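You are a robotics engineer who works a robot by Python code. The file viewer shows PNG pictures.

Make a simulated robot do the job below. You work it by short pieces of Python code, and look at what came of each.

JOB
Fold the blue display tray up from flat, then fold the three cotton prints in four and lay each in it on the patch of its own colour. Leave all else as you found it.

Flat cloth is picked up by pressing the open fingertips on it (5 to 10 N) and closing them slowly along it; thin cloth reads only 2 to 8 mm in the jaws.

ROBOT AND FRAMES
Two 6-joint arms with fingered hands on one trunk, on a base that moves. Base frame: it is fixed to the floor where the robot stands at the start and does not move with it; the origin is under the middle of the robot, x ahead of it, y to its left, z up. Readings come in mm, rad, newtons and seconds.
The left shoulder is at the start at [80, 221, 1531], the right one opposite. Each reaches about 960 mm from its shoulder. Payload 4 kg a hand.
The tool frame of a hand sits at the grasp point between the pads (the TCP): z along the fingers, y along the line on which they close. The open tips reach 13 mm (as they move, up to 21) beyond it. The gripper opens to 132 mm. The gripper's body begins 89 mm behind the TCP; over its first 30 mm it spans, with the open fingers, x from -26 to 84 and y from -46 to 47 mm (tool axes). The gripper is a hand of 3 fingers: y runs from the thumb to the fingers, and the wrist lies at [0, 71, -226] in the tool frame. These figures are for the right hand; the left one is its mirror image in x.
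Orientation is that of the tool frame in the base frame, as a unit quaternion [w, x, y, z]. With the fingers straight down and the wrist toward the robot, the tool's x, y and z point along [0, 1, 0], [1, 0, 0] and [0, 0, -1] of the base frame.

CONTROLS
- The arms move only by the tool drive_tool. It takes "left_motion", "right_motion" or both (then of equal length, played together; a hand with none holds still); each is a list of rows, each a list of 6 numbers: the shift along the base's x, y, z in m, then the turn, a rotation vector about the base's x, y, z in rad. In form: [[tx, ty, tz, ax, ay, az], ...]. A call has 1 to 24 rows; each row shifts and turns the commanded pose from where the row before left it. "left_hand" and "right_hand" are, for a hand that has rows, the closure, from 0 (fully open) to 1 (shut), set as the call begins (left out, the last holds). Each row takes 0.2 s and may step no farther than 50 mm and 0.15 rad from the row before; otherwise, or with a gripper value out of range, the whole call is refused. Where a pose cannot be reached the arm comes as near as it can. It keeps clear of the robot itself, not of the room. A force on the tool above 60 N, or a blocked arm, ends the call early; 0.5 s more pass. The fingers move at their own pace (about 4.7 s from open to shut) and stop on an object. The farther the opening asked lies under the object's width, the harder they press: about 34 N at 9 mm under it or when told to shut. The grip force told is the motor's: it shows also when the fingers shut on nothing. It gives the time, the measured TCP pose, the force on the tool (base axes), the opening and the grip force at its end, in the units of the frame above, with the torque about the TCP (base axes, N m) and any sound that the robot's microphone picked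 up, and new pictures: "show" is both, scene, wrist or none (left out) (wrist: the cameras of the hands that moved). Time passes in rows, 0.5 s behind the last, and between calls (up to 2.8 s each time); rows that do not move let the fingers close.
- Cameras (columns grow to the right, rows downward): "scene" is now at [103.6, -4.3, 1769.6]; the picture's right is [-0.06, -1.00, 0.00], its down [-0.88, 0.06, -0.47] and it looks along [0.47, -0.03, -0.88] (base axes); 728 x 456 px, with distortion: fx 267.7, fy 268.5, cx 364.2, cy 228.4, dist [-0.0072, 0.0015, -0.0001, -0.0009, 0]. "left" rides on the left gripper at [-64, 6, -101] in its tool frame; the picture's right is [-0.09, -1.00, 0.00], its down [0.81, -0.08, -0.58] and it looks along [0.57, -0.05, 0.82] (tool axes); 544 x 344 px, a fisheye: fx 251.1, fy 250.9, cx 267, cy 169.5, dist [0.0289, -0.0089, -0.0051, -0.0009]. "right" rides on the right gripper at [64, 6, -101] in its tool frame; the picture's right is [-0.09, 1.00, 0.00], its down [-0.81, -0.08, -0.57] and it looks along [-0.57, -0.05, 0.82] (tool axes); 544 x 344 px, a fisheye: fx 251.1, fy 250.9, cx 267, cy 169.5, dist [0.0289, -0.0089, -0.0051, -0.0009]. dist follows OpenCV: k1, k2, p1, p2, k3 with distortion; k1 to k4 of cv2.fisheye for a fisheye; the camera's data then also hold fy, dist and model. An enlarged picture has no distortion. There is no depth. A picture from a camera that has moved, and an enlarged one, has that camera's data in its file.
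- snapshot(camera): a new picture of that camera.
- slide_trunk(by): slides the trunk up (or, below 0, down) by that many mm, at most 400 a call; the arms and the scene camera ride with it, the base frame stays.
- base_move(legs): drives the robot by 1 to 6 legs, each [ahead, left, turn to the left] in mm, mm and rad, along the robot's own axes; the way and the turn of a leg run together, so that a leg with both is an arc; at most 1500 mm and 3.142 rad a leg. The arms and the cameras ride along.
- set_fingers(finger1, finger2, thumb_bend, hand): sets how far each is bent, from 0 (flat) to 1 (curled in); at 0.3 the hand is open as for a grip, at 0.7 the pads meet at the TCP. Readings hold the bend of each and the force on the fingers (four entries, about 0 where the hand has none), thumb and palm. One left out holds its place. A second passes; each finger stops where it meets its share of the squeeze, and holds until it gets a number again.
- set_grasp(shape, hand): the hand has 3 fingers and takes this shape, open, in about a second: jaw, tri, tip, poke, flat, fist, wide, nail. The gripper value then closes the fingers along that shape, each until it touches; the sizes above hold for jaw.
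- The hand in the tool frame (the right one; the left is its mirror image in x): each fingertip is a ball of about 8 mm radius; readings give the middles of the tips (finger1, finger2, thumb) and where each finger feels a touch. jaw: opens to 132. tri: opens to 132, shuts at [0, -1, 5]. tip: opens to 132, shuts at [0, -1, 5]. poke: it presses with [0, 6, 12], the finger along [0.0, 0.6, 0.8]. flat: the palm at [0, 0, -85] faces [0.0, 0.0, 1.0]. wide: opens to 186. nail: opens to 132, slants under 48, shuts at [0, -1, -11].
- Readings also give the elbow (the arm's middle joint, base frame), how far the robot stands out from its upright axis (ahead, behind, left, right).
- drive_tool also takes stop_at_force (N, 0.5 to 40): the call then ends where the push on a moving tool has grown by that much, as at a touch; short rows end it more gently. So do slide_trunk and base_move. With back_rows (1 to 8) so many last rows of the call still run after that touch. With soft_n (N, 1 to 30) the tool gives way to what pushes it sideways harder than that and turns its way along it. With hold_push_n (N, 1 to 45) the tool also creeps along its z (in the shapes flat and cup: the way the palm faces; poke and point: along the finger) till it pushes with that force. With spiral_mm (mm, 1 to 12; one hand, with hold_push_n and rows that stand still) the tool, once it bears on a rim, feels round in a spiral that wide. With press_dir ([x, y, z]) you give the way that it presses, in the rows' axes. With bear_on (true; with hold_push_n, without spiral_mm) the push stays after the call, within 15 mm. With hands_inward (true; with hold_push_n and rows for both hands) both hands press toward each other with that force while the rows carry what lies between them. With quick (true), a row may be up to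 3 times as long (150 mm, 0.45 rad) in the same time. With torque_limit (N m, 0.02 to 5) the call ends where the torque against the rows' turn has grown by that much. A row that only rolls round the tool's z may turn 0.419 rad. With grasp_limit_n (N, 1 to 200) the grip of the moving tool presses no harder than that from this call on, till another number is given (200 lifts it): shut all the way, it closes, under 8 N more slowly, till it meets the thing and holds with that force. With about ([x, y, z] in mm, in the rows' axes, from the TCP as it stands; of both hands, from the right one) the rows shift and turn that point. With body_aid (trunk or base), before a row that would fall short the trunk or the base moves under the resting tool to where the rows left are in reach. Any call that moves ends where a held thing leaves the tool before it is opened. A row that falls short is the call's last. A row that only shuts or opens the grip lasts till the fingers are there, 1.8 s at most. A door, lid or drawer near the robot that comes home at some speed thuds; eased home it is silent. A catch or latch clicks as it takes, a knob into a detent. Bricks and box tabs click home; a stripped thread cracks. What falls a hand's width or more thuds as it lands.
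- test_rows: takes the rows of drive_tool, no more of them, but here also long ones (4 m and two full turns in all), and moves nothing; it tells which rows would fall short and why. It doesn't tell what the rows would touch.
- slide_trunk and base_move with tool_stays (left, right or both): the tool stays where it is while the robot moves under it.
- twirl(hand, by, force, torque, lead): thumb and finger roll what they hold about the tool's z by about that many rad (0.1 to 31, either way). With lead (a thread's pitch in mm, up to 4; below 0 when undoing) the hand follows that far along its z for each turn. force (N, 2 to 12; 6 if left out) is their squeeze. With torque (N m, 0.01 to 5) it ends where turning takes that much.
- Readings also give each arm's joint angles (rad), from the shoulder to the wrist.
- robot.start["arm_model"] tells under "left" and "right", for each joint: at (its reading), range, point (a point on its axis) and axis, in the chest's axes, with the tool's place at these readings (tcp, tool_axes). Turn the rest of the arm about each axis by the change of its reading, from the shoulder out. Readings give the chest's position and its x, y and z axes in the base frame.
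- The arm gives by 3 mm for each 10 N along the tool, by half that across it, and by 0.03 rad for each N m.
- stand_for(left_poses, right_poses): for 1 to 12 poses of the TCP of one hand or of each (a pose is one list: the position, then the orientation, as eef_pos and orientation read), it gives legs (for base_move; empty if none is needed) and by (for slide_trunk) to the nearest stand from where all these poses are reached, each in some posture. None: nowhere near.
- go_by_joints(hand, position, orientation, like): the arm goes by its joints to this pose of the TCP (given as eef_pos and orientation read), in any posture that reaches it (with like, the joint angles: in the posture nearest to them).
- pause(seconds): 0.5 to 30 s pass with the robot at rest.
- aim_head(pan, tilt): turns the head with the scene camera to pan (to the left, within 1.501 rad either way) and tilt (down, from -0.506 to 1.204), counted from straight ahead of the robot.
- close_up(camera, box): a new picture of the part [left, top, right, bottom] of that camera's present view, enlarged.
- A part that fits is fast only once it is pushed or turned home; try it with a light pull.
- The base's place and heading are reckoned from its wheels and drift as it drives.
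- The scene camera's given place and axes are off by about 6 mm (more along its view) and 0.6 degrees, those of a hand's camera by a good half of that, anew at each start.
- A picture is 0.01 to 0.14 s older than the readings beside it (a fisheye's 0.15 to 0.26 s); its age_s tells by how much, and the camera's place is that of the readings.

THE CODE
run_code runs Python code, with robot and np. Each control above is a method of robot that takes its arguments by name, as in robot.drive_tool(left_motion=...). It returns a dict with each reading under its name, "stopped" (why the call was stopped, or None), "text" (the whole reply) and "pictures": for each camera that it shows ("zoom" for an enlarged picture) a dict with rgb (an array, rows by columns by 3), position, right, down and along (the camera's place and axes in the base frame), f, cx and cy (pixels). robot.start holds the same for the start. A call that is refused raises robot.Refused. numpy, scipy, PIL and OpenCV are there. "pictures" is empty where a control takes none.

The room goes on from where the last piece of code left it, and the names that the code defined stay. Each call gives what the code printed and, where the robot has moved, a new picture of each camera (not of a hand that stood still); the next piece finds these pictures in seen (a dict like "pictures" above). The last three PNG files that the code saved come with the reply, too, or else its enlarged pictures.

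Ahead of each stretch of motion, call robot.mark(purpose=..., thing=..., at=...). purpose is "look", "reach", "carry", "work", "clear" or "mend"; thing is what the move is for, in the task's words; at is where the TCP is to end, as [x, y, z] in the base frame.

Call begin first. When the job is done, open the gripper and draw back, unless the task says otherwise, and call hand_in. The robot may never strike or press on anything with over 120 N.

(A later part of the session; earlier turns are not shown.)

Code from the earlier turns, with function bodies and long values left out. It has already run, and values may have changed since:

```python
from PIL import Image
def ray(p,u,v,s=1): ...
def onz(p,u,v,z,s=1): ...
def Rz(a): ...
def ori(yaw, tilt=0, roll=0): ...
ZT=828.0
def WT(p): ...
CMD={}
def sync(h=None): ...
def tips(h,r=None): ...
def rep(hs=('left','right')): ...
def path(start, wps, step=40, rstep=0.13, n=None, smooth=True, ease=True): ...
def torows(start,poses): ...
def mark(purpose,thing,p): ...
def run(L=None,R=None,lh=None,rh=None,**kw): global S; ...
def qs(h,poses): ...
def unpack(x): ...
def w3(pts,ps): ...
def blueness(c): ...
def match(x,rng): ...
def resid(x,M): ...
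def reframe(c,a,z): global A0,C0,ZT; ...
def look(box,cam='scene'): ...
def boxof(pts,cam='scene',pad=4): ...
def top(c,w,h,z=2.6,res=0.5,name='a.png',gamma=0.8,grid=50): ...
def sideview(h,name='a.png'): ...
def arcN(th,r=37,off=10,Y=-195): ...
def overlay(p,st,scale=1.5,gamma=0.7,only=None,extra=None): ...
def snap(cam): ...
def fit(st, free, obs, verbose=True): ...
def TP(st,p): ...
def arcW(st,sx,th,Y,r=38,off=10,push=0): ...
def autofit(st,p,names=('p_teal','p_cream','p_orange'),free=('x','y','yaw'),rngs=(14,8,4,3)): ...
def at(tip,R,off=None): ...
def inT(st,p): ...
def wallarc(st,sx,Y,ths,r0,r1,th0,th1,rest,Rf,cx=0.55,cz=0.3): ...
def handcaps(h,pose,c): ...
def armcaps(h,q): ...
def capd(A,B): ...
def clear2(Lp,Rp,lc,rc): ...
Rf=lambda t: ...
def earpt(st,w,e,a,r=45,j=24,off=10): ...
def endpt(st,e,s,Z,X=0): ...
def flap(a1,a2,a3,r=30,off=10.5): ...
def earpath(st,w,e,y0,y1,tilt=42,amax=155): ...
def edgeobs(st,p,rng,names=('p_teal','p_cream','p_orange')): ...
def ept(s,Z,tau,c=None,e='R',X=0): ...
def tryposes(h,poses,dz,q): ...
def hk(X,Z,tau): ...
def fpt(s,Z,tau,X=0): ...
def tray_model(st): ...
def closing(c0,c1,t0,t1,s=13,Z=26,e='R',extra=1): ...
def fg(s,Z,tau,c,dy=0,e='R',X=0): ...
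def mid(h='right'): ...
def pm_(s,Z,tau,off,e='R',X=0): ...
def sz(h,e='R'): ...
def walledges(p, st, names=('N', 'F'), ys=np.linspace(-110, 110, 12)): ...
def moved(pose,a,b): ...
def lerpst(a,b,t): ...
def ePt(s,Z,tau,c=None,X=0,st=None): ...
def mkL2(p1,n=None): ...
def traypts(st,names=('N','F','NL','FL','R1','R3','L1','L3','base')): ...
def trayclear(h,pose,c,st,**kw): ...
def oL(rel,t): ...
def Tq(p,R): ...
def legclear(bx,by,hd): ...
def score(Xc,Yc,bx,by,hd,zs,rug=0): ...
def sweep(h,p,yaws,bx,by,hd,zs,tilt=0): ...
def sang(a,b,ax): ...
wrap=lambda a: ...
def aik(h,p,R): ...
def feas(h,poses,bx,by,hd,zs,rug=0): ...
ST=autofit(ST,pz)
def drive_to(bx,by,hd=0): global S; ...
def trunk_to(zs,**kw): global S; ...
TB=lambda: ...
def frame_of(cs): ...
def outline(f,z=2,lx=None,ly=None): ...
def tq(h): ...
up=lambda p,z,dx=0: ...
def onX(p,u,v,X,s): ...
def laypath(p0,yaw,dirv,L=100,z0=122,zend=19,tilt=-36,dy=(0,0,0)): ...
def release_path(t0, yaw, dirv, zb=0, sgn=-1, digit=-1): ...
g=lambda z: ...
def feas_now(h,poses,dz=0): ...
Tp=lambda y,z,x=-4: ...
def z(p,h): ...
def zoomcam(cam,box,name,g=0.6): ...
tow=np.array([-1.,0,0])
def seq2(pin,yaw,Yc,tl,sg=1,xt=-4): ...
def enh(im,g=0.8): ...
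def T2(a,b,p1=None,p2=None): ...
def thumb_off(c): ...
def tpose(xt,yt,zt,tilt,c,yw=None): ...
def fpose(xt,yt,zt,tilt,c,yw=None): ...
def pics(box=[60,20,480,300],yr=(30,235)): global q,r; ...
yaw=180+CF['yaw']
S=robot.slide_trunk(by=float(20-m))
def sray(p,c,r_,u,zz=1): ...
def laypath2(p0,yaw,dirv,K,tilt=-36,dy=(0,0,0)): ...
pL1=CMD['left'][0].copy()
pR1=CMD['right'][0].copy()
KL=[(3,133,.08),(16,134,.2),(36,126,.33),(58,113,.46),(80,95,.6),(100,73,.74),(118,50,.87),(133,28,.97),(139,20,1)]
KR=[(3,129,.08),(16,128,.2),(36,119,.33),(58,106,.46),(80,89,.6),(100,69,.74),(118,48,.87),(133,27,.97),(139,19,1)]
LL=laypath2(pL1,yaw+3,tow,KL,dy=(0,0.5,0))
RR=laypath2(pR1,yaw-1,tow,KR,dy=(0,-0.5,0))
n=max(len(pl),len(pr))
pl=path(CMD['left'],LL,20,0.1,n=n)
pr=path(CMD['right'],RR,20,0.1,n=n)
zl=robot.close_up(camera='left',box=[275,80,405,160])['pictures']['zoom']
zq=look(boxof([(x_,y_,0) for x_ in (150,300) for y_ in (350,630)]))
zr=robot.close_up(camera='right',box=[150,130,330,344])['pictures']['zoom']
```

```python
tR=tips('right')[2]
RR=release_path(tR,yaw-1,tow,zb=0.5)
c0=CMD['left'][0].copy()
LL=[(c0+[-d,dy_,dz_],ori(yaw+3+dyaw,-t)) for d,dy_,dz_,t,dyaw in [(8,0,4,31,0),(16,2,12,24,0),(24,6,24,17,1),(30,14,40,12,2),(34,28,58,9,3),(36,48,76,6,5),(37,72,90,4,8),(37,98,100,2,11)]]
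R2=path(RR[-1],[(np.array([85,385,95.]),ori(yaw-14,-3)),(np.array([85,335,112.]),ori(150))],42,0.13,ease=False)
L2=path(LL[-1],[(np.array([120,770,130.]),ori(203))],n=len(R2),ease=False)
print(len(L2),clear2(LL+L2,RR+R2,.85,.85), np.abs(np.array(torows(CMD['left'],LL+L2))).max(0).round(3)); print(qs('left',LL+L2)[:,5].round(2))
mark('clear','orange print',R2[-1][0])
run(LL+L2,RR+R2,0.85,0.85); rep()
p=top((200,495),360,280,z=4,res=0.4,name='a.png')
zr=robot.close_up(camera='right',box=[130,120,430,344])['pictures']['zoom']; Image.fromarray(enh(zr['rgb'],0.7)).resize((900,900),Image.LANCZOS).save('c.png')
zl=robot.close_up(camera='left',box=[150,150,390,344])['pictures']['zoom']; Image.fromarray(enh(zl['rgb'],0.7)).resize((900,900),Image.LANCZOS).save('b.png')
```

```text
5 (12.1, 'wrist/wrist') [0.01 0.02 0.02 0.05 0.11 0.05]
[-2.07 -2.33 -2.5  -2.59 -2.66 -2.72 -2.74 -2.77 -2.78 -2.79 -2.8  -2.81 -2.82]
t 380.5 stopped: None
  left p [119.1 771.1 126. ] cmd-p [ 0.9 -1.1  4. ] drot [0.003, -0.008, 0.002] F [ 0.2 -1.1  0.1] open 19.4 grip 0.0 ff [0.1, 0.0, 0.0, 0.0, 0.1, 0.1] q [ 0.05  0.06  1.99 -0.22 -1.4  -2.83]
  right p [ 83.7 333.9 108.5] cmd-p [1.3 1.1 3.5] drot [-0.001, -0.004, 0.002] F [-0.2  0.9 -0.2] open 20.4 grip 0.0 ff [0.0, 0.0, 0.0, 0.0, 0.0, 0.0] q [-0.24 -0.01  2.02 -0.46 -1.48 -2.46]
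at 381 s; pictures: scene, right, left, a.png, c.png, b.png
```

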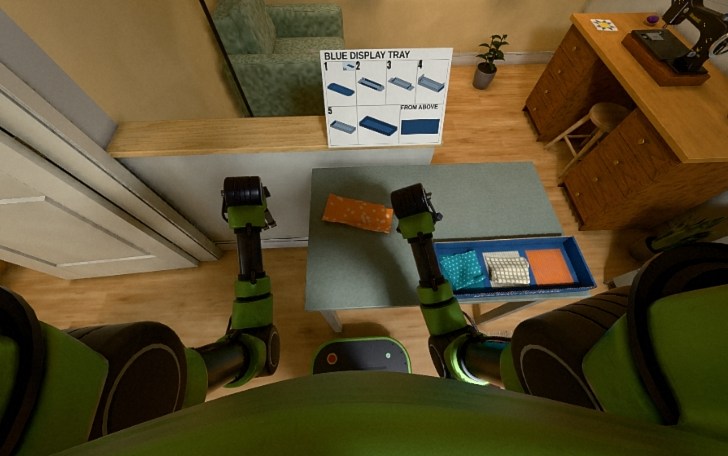

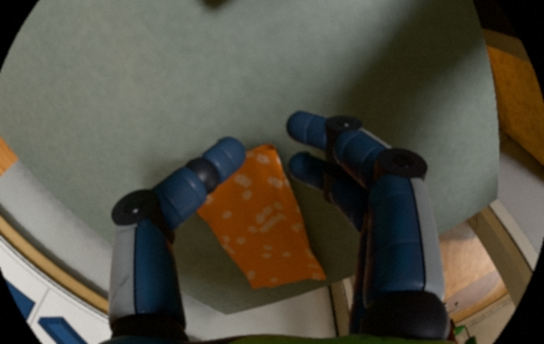

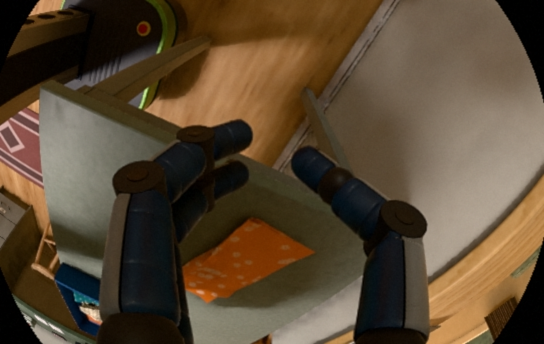

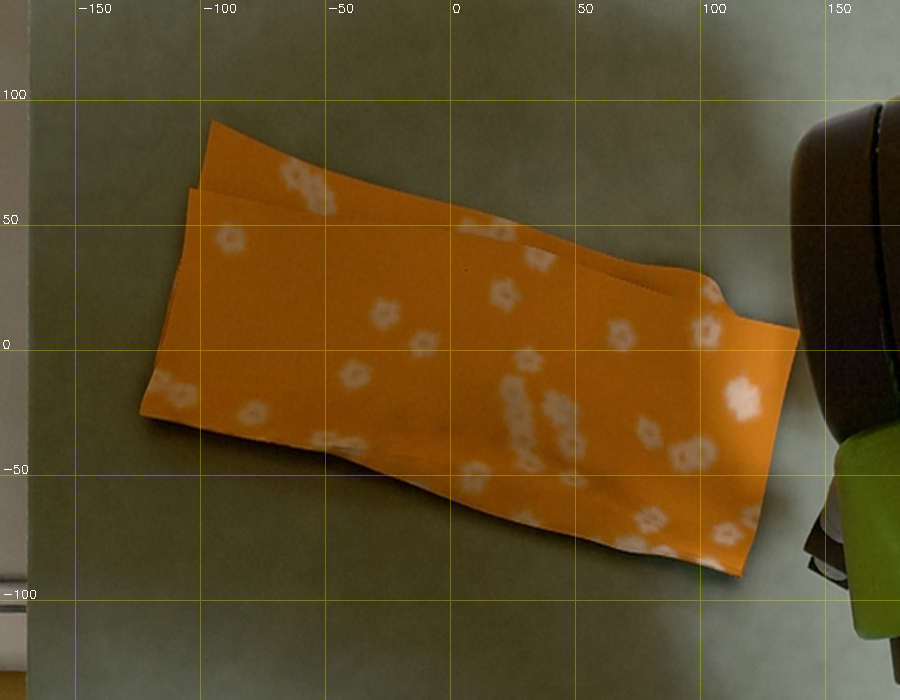

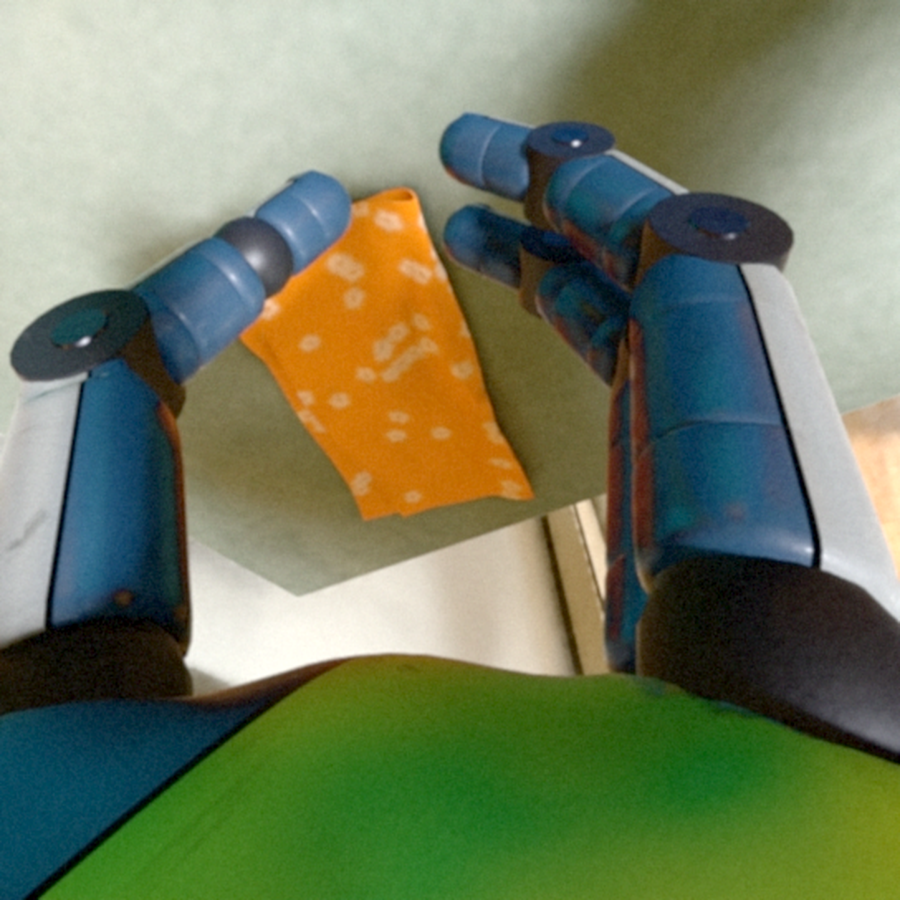

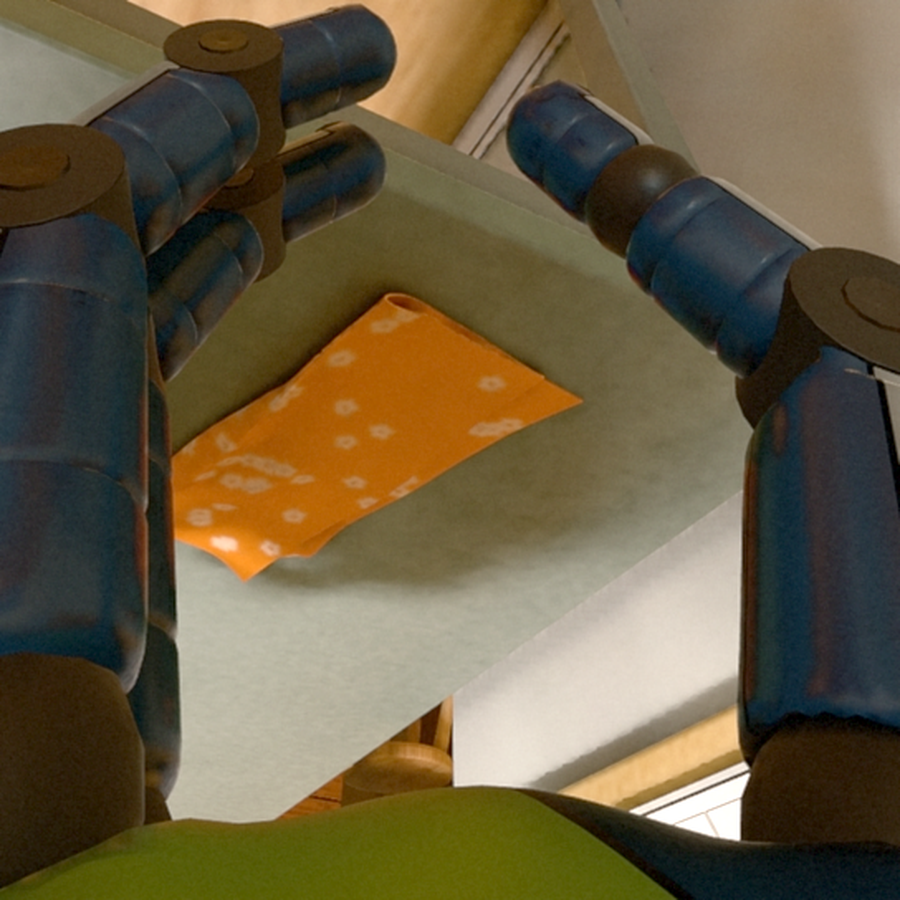

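```python
sync()
SF=frame_of([(200+u-1.5,495-r_) for r_,u in [(-99.5,78),(139,8),(116,-90),(-124,-26)]]); print(SF)
y2=90+SF['yaw']; pin=TP(SF,(1,-3.5,0)); print(pin,y2)
for zs in (600,570,545):
    print(zs,feas('right',[(z(pin,14),ori(y2,1)),(z(pin,70),ori(y2,1))],-405,504,0,zs).round(2).tolist())
for zs in (600,660,720,760):
    print(zs); print(feas('right',[(np.array([80,200,185.]),ori(85,0)),(np.array([-43,-100,180.]),ori(90,-8)),(np.array([-43,-240,165.]),ori(90,-15)),(np.array([-43,-220,120.]),ori(90,-20)),(np.array([-43,-100,22.]),ori(90,-25))],-405,504,0,zs).round(2))
for t in (-15,-25,-35):
    ps=(TP(ST,(-4,-101,22)),ori(90,t))
    print(t,[(n,inT(ST,a).round(0).tolist()[0][1:],inT(ST,b).round(0).tolist()[0][1:],rr) for n,a,b,rr in handcaps('right',ps,1) if n[0] in 'f'][:3])
```

```text
{'x': np.float64(191.0), 'y': np.float64(487.125), 'yaw': np.float64(-14.438541003088785), 'lx': np.float64(103.75481916518385), 'ly': np.float64(248.4543469130697)}
[191.1  483.49   0.  ] 75.56145899691121
600 [[-0.46, 0.69, 0.7, -0.52, -1.84, -0.89, 699.65], [-0.46, 0.65, 0.95, -0.56, -2.02, -1.0, 672.58]]
570 [[-0.46, 0.66, 0.85, -0.54, -1.94, -0.95, 684.71], [-0.46, 0.64, 1.04, -0.58, -2.09, -1.05, 659.58]]
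545 [[-0.46, 0.65, 0.95, -0.56, -2.02, -1.0, 673.03], [-0.46, 0.65, 1.11, -0.61, -2.15, -1.1, 649.61]]
600
[[  0.03   0.21   1.98  -0.82  -2.07  -1.97 458.2 ]
 [  0.78   0.16   2.    -0.56  -1.51  -2.5  452.61]
 [  0.94   0.34   1.65  -0.55  -1.19  -2.53 543.56]
 [  0.9    0.23   1.64  -0.68  -1.05  -2.38 545.51]
 [  0.66  -0.05   1.65  -1.02  -0.99  -1.92 543.93]]
660
[[  0.03   0.14   1.88  -0.76  -1.95  -1.83 486.13]
 [  0.78   0.09   1.89  -0.57  -1.36  -2.41 482.99]
 [  0.94   0.3    1.52  -0.59  -1.05  -2.43 572.15]
 [  0.9    0.21   1.49  -0.75  -0.92  -2.25 579.91]
 [  0.66  -0.02   1.44  -1.13  -0.91  -1.73 589.84]]
720
[[  0.03   0.1    1.75  -0.72  -1.82  -1.71 519.52]
 [  0.78   0.06   1.75  -0.6   -1.22  -2.31 518.56]
 [  0.95   0.29   1.36  -0.65  -0.91  -2.31 605.35]
 [  0.9    0.22   1.29  -0.86  -0.79  -2.08 618.23]
 [  0.66   0.04   1.18  -1.29  -0.84  -1.49 638.1 ]]
760
[[  0.03   0.09   1.64  -0.71  -1.74  -1.64 544.32]
 [  0.78   0.05   1.64  -0.63  -1.12  -2.24 544.65]
 [  0.95   0.3    1.23  -0.72  -0.82  -2.21 629.7 ]
 [  0.9    0.25   1.14  -0.97  -0.71  -1.93 645.61]
 [  0.66   0.11   0.96  -1.42  -0.81  -1.29 671.33]]
-15 [('f0', [-51.0, 104.0], [-51.0, 48.0], 11), ('f1', [-51.0, 48.0], [-76.0, 30.0], 9.5), ('f2', [-76.0, 30.0], [-94.0, 15.0], 8)]
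-25 [('f0', [-38.0, 94.0], [-47.0, 39.0], 11), ('f1', [-47.0, 39.0], [-75.0, 25.0], 9.5), ('f2', [-75.0, 25.0], [-95.0, 14.0], 8)]
-35 [('f0', [-26.0, 82.0], [-45.0, 29.0], 11), ('f1', [-45.0, 29.0], [-75.0, 21.0], 9.5), ('f2', [-75.0, 21.0], [-97.0, 13.0], 8)]
at 381 s; pictures: none, as the robot has not moved
```

```python
W=[(np.array([140,410,78.]),ori(110,3)),(z(pin+[-4,-8,0],46),ori(y2+5,3)),(z(pin,30),ori(y2,1.5))]
pr=path(CMD['right'],W,35,0.145)
print(len(pr),clear2([CMD['left']],pr,.85,.73)); print(feas_now('right',pr).round(2)); print(feas_now('right',[(z(pin,13),ori(y2,1.5))]).round(2))
```

```text
10 (129.2, 'wrist/wrist')
[[ -0.26   0.03   1.96  -0.5   -1.51  -2.38 462.13]
 [ -0.3    0.08   1.88  -0.57  -1.58  -2.22 484.26]
 [ -0.33   0.14   1.79  -0.62  -1.65  -2.07 508.14]
 [ -0.36   0.21   1.69  -0.65  -1.72  -1.91 533.39]
 [ -0.38   0.27   1.58  -0.67  -1.78  -1.76 559.6 ]
 [ -0.4    0.35   1.45  -0.67  -1.84  -1.59 586.91]
 [ -0.42   0.43   1.3   -0.65  -1.89  -1.42 616.23]
 [ -0.43   0.52   1.14  -0.61  -1.92  -1.23 645.44]
 [ -0.44   0.61   0.95  -0.55  -1.92  -1.04 672.98]
 [ -0.45   0.67   0.8   -0.52  -1.9   -0.93 690.52]]
[[ -0.45   0.69   0.71  -0.51  -1.84  -0.89 699.13]]
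at 381 s; pictures: none, as the robot has not moved
```

```python
mark('reach','orange print',z(pin,15))
run(None,pr,None,0.73); rep(('right',)); print(tips('right'))
zr=zoomcam('right',[40,0,500,300],'b.png')
```

```text
t 383.1 stopped: None
  right p [191.3 484.6  30. ] cmd-p [-0.2 -1.1  0. ] drot [-0.001, -0.003, 0.006] F [ 0.2 -0.2  0.2] open 35.0 grip 0.0 ff [0.0, 0.1, 0.0, 0.0, 0.1, 0.1] q [-0.46  0.65  0.84 -0.52 -1.92 -0.93]
[[186.32 513.26  25.92]
 [209.44 506.03  25.53]
 [184.27 459.19  25.31]]
at 383 s; pictures: scene, right, b.png
```

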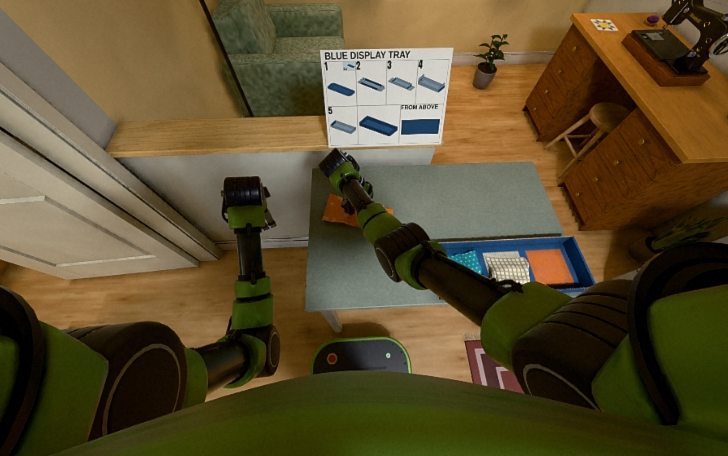

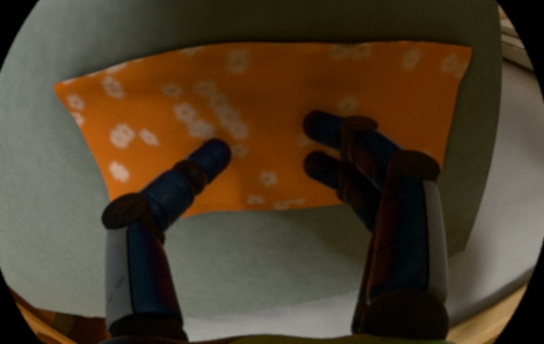

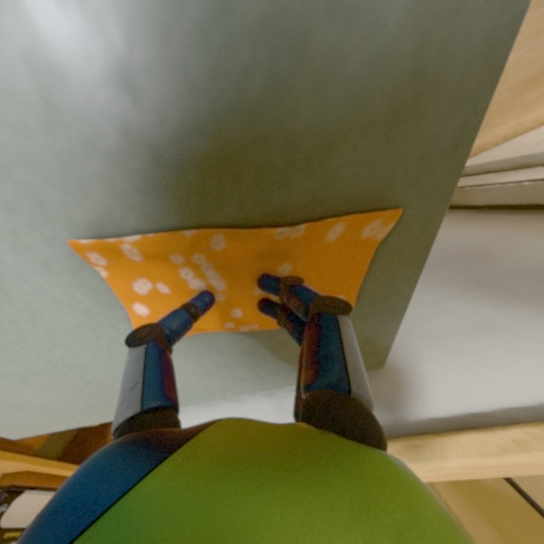

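```python
for uv in [(54,84),(471,47),(108,200),(443,175),(260,43),(260,211)]:
    print(uv,[inT(SF,WT(onz(seen['right'],*uv,ZT+zz))).round(1).tolist()[0] for zz in (3,12)])
print(inT(SF,tips('right')).round(1))
```

```text
(54, 84) [[-55.1, -131.5, 3.0], [-55.7, -122.2, 12.0]]
(471, 47) [[-50.8, 129.3, 3.0], [-51.6, 120.3, 12.0]]
(108, 200) [[40.5, -129.6, 3.0], [33.2, -120.5, 12.0]]
(443, 175) [[46.8, 130.3, 3.0], [39.1, 121.3, 12.0]]
(260, 43) [[-49.6, -0.1, 3.0], [-50.6, -0.0, 12.0]]
(260, 211) [[61.2, -12.7, 3.0], [52.5, -11.7, 12.0]]
[[-11.1  24.1  25.9]
 [ 13.1  22.9  25.5]
 [  0.4 -28.7  25.3]]
at 383 s; pictures: none, as the robot has not moved
```

```python
c=CMD['right']; sh=Rz(np.radians(SF['yaw']))@np.array([1.5,-1.2,0])
run(None,[(z(c[0]+sh,23),c[1]),(z(c[0]+sh,19),c[1])])
run(None,[CMD['right']]*5,hold_push_n=8); rep(('right',)); print(inT(SF,tips('right')).round(1))
mark('work','orange print',CMD['right'][0])
run(None,[CMD['right']]*9,None,1,hold_push_n=8,grasp_limit_n=20); rep(('right',)); print(inT(SF,tips('right')).round(1))
zr=zoomcam('right',[140,20,400,280],'b.png')
```

```text
t 385.3 stopped: None
  >> left_mean force: [0.57, -0.67, -0.02]
  >> right_mean force: [-0.23, 0.01, 5.26]
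  right p [192.7 482.8  15.2] cmd-p [0. 0. 0.] drot [0.0, 0.0, 0.0] F [-0.3  0.6  6.9] open 36.7 grip 0.1 ff [0.1, 0.1, 0.0, 0.1, 0.1, 0.1] q [-0.45  0.68  0.75 -0.52 -1.86 -0.9 ]
[[ -9.2  22.7  11. ]
 [ 15.   21.5  10.6]
 [  2.3 -30.2  10.6]]
t 389.3 stopped: None
  >> left_mean force: [0.55, -0.44, -0.01]
  >> right_mean force: [0.81, -0.55, 7.75]
  right p [193.2 483.2  15.6] cmd-p [0. 0. 0.] drot [0.0, 0.0, 0.0] F [ 0.5 -0.8  7.2] open 0.0 grip 19.7 ff [0.1, 0.0, 0.1, 0.0, 0.0, 0.0] q [-0.45  0.67  0.75 -0.52 -1.86 -0.9 ]
[[ -9.4  -0.1  10.1]
 [ 14.9  -0.6  10.8]
 [  3.4 -13.7  11.3]]
at 389 s; pictures: scene, right, b.png
```

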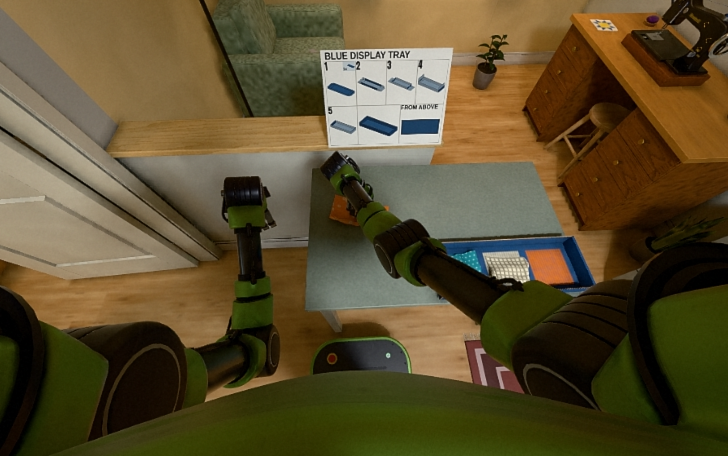

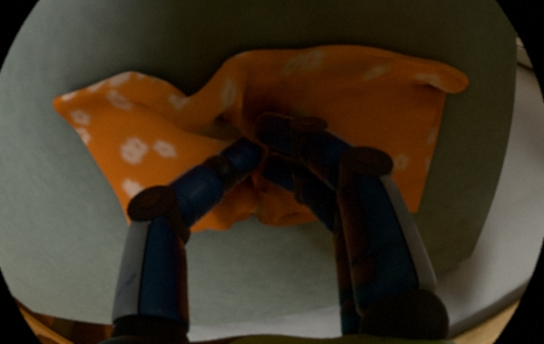

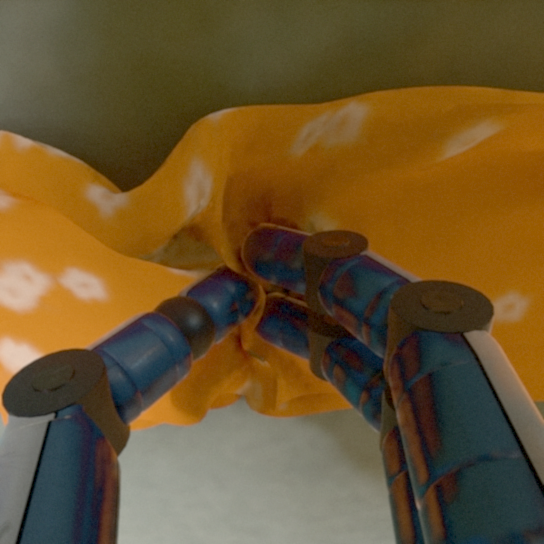

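```python
p=top((200,495),360,280,z=4,res=0.4,name='a.png')
zl=robot.close_up(camera='left',box=[170,190,340,344])['pictures']['zoom']; Image.fromarray(enh(zl['rgb'],0.7)).resize((1000,1000),Image.LANCZOS).save('b.png')
zr=robot.close_up(camera='right',box=[190,120,340,250])['pictures']['zoom']; Image.fromarray(enh(zr['rgb'],0.7)).resize((900,900),Image.LANCZOS).save('c.png')
print(S['right_fingertips'],S['right_bend'],S['right_opening'])
```

```text
[[12.5, 3.0, 5.6], [-11.8, 2.6, 4.8], [-0.4, -10.5, 4.0]] [0.72, 0.72, 0.7] 0.0
at 389 s; pictures: a.png, b.png, c.png
```

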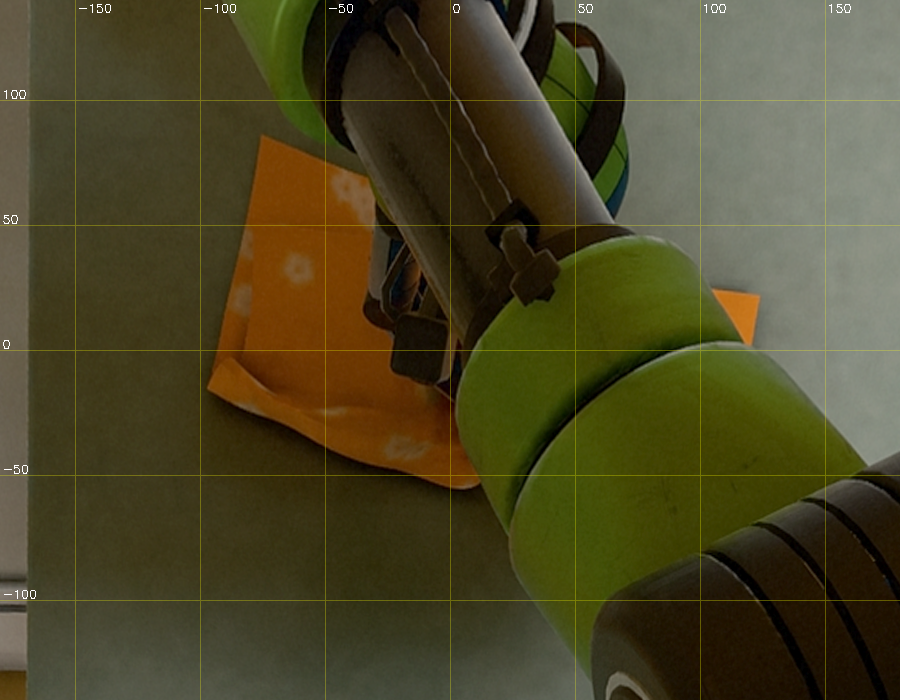

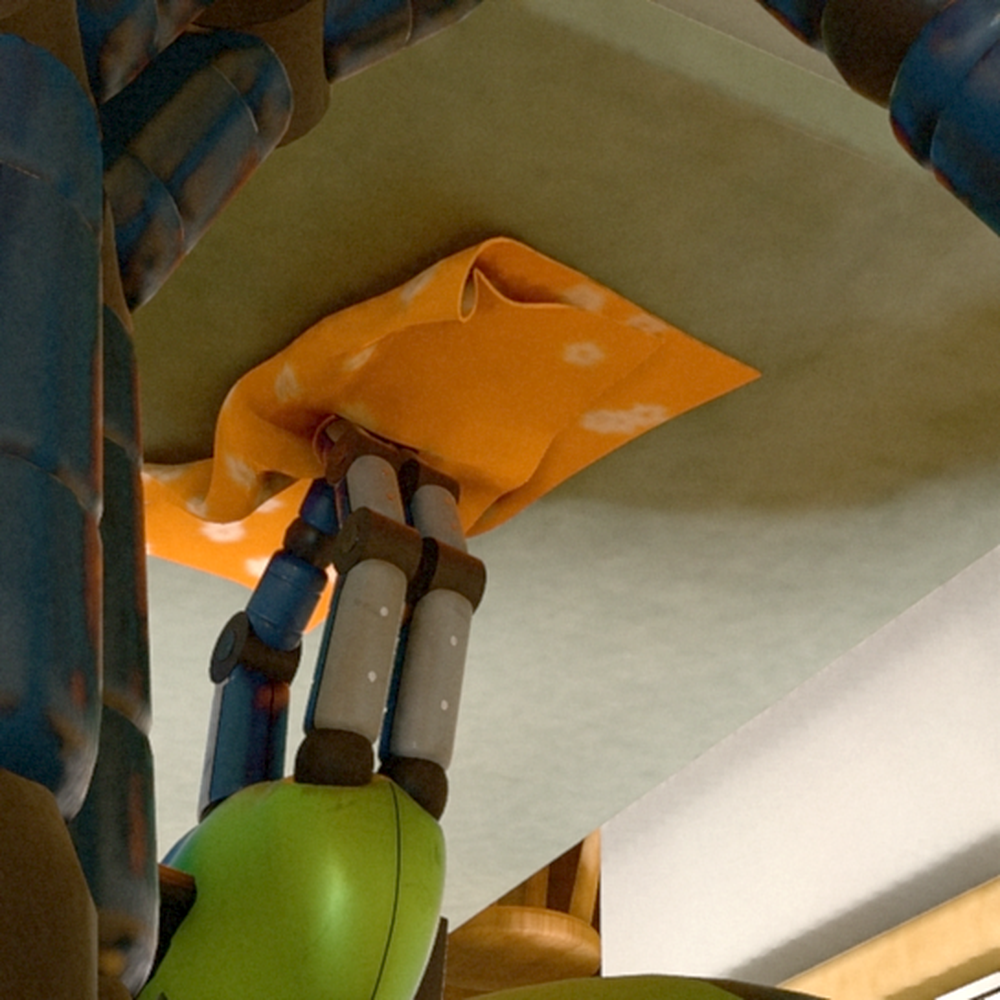

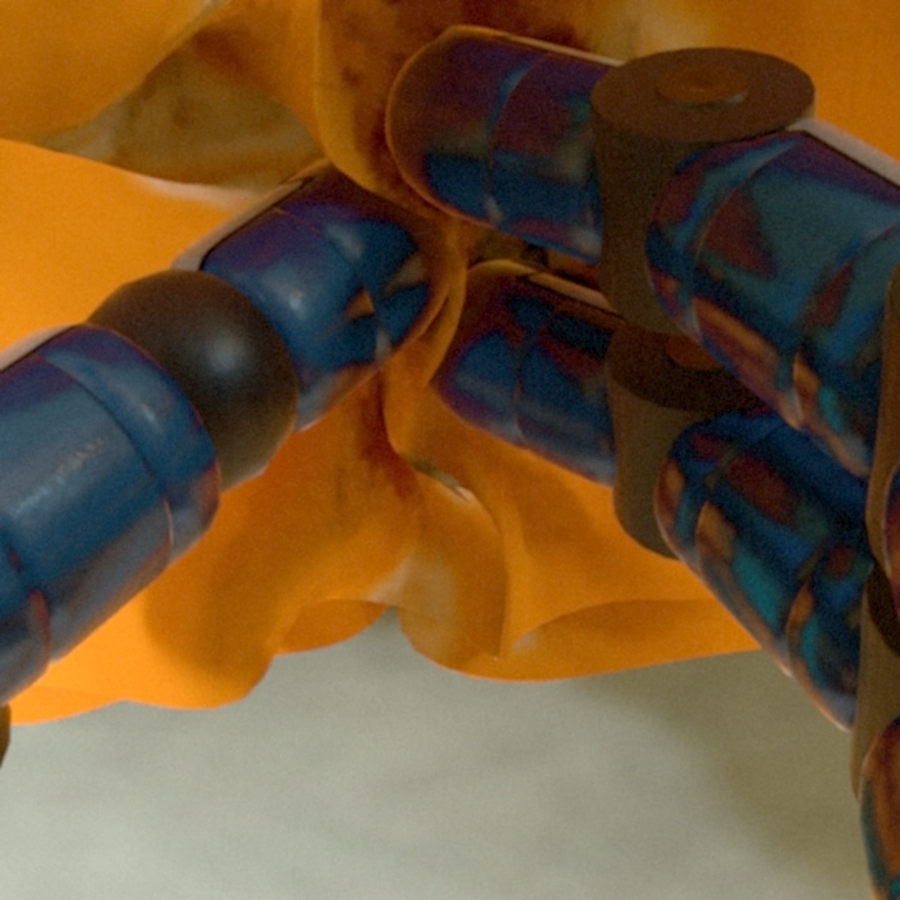

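```python
mark('carry','orange print',z(CMD['right'][0],190))
trunk_to(660); rep(('right',))
zl=robot.close_up(camera='left',box=[170,170,350,344])['pictures']['zoom']; Image.fromarray(enh(zl['rgb'],0.7)).resize((1000,1000),Image.LANCZOS).save('b.png')
zr=robot.close_up(camera='right',box=[110,20,430,290])['pictures']['zoom']; Image.fromarray(enh(zr['rgb'],0.7)).resize((900,900),Image.LANCZOS).save('c.png')
```

```text
None chest [-405.  506.  660.]
t 390.6 stopped: None
  right p [192.5 482.8  70.5] cmd-p [0. 0. 0.] drot [0.0, 0.0, 0.0] F [-0.2  0.2 -0.2] open 0.0 grip 20.2 ff [0.1, 0.0, 0.0, 0.1, 0.0, 0.0] q [-0.45  0.67  0.74 -0.51 -1.85 -0.9 ]
at 392 s; pictures: scene, right, left, b.png, c.png
```

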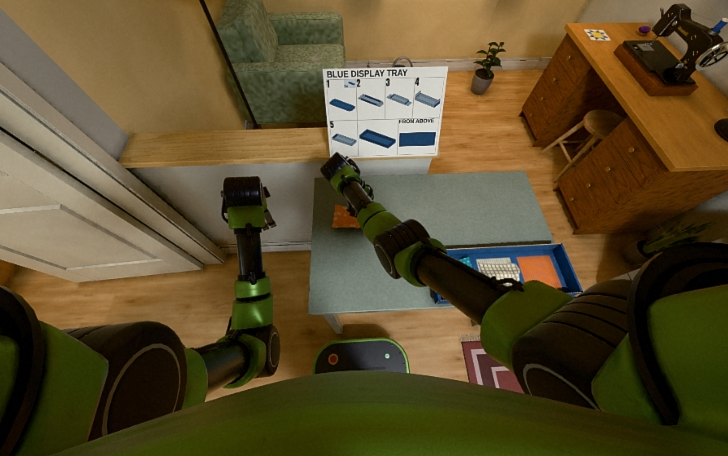

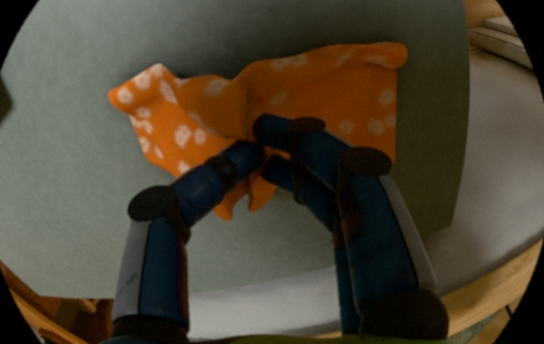

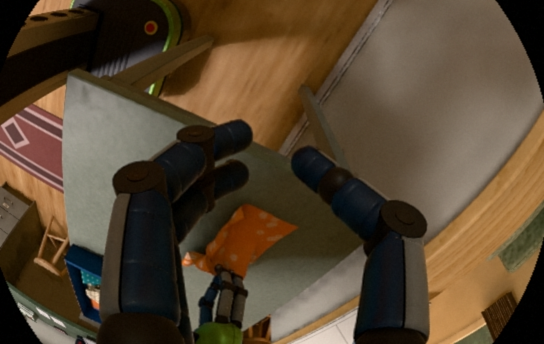

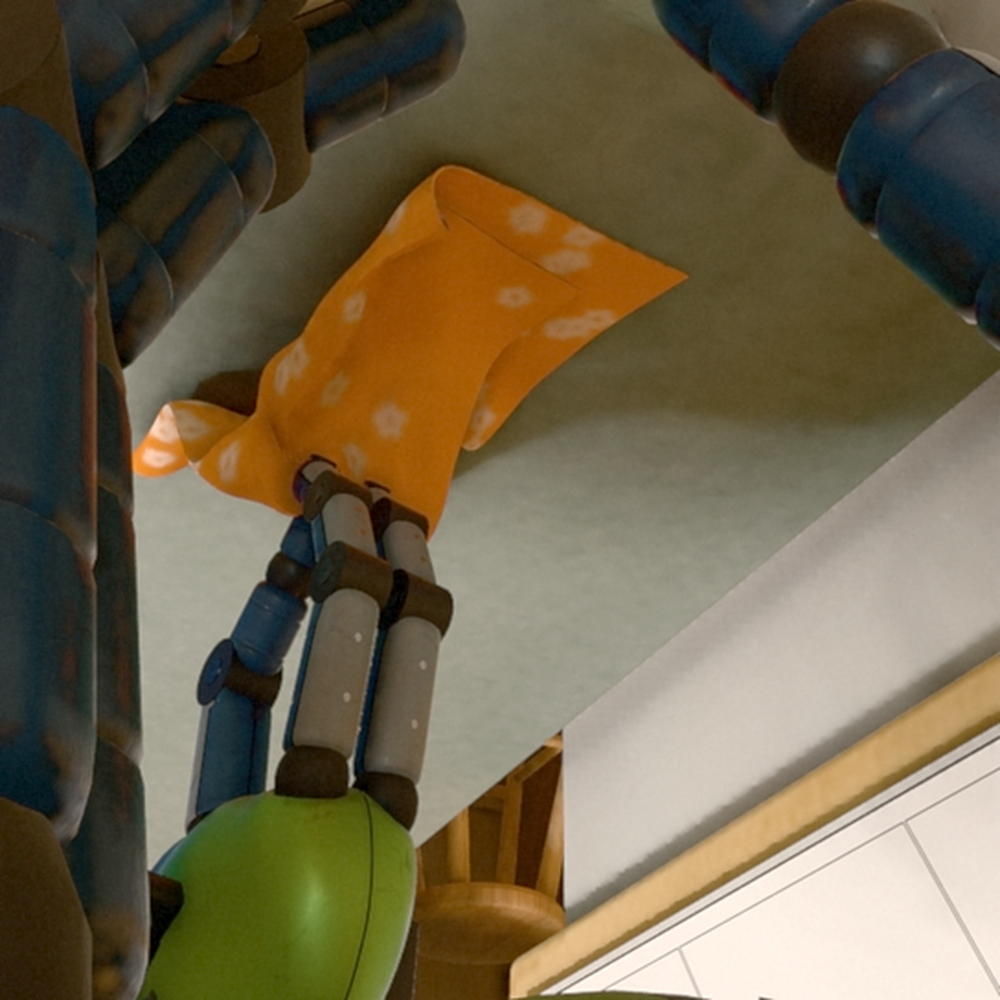

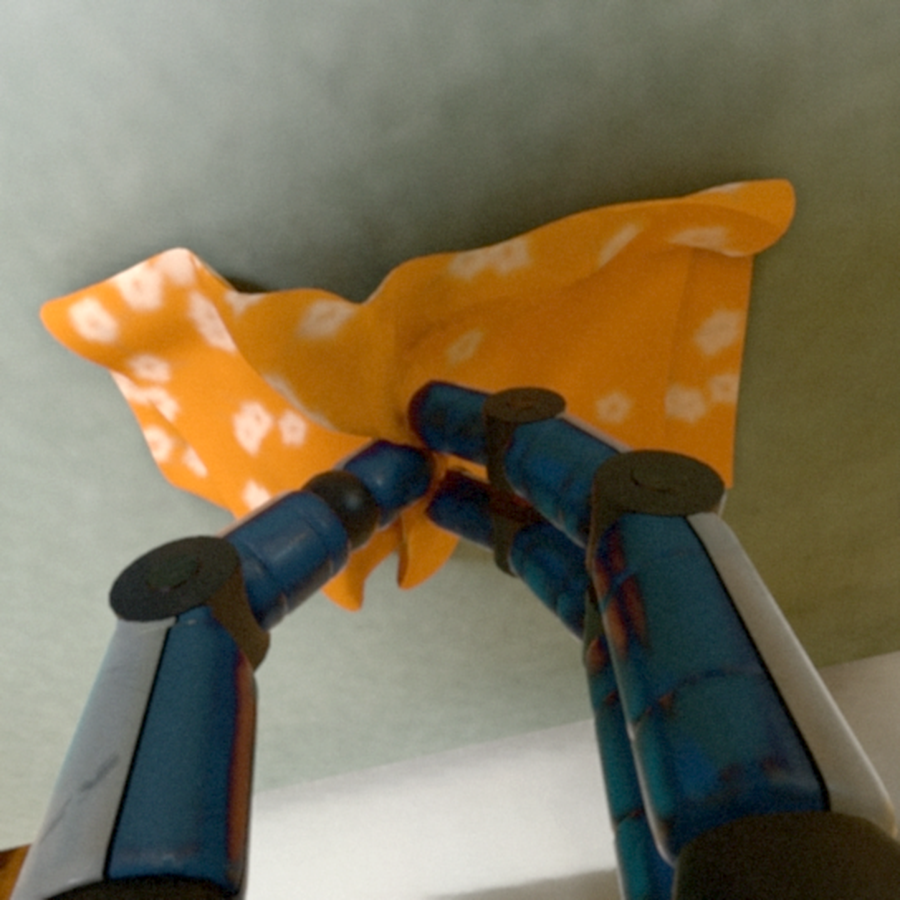

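```python
def zr_(p,u,v,W): 
    k=p['rgb'].shape[1]/W; return ray(p,(u+.5)*k-.5,(v+.5)*k-.5)
def onzr(rr,zz): o,d=rr; return inT(SF,WT(o+d*(ZT+zz-o[2])/d[2])).round(1)[0]
print('bottom far-left corner',onzr(zr_(zl,688,275,1000),1.5),'(flat: ',inT(SF,np.array([200+91-1.5,495+95,0])).round(0),'; pinched:',inT(SF,np.array([200+86-1.5,495+76,0])).round(0),')')
print('top far-left corner',onzr(zr_(zl,578,290,1000),4))
print('tuck',[onzr(zr_(zl,478,448,1000),zz) for zz in (2,15,30,45)])
print('top far edge crest',[onzr(zr_(zl,432,535,1000),zz) for zz in (30,45,60,75)])
for uv in ((355,607),(403,588)):
    print(uv,[onzr(zr_(zr,*uv,900),zz) for zz in (2,15,30,45,60,75)])
print('R: near-left',onzr(zr_(zr,790,185,900),3),'near-right',onzr(zr_(zr,185,250,900),3), 'far-right',onzr(zr_(zr,165,480,900),3))
```

```text
bottom far-left corner [ 70.9 104.6   1.5] (flat:  [[ 70. 124.   0.]] ; pinched: [[ 70. 105.   0.]] )
top far-left corner [44.7 72.6  4. ]
tuck [array([ 84.4, -31.2,   2. ]), array([ 72.1, -15.8,  15. ]), array([58. ,  1.9, 30. ]), array([43.8, 19.7, 45. ])]
top far edge crest [array([ 84. , -57.9,  30. ]), array([ 68.3, -36.7,  45. ]), array([ 52.7, -15.4,  60. ]), array([37. ,  5.8, 75. ])]
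(355, 607) [array([111.4, -50.4,   2. ]), array([ 98.2, -46.6,  15. ]), array([ 83. , -42.2,  30. ]), array([ 67.8, -37.8,  45. ]), array([ 52.6, -33.4,  60. ]), array([ 37.5, -28.9,  75. ])]
(403, 588) [array([102.3, -27.3,   2. ]), array([ 89.8, -25.2,  15. ]), array([ 75.4, -22.8,  30. ]), array([ 61. , -20.5,  45. ]), array([ 46.6, -18.1,  60. ]), array([ 32.2, -15.7,  75. ])]
R: near-left [-39.3 101.1   3. ] near-right [-40.1 -71.7   3. ] far-right [  35.5 -107.8    3. ]
at 392 s; pictures: none, as the robot has not moved
```

```python
mark('mend','orange print',z(CMD['right'][0],20))
trunk_to(660-(70.5-21)); rep(('right',))
zl=robot.close_up(camera='left',box=[170,190,340,344])['pictures']['zoom']; Image.fromarray(enh(zl['rgb'],0.7)).resize((1000,1000),Image.LANCZOS).save('b.png')
zr=robot.close_up(camera='right',box=[60,20,480,290])['pictures']['zoom']; Image.fromarray(enh(zr['rgb'],0.7)).resize((900,900),Image.LANCZOS).save('c.png')
p=top((200,495),360,280,z=4,res=0.4,name='a.png')
```

```text
None chest [-404.  506.  610.]
t 393.0 stopped: None
  right p [193.  483.5  22.8] cmd-p [0. 0. 0.] drot [0.0, 0.0, 0.0] F [0.1 0.4 1.3] open 0.0 grip 20.3 ff [0.0, 0.0, 0.2, 0.1, 0.0, 0.0] q [-0.45  0.67  0.75 -0.51 -1.86 -0.9 ]
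at 394 s; pictures: scene, right, left, b.png, c.png, a.png
```

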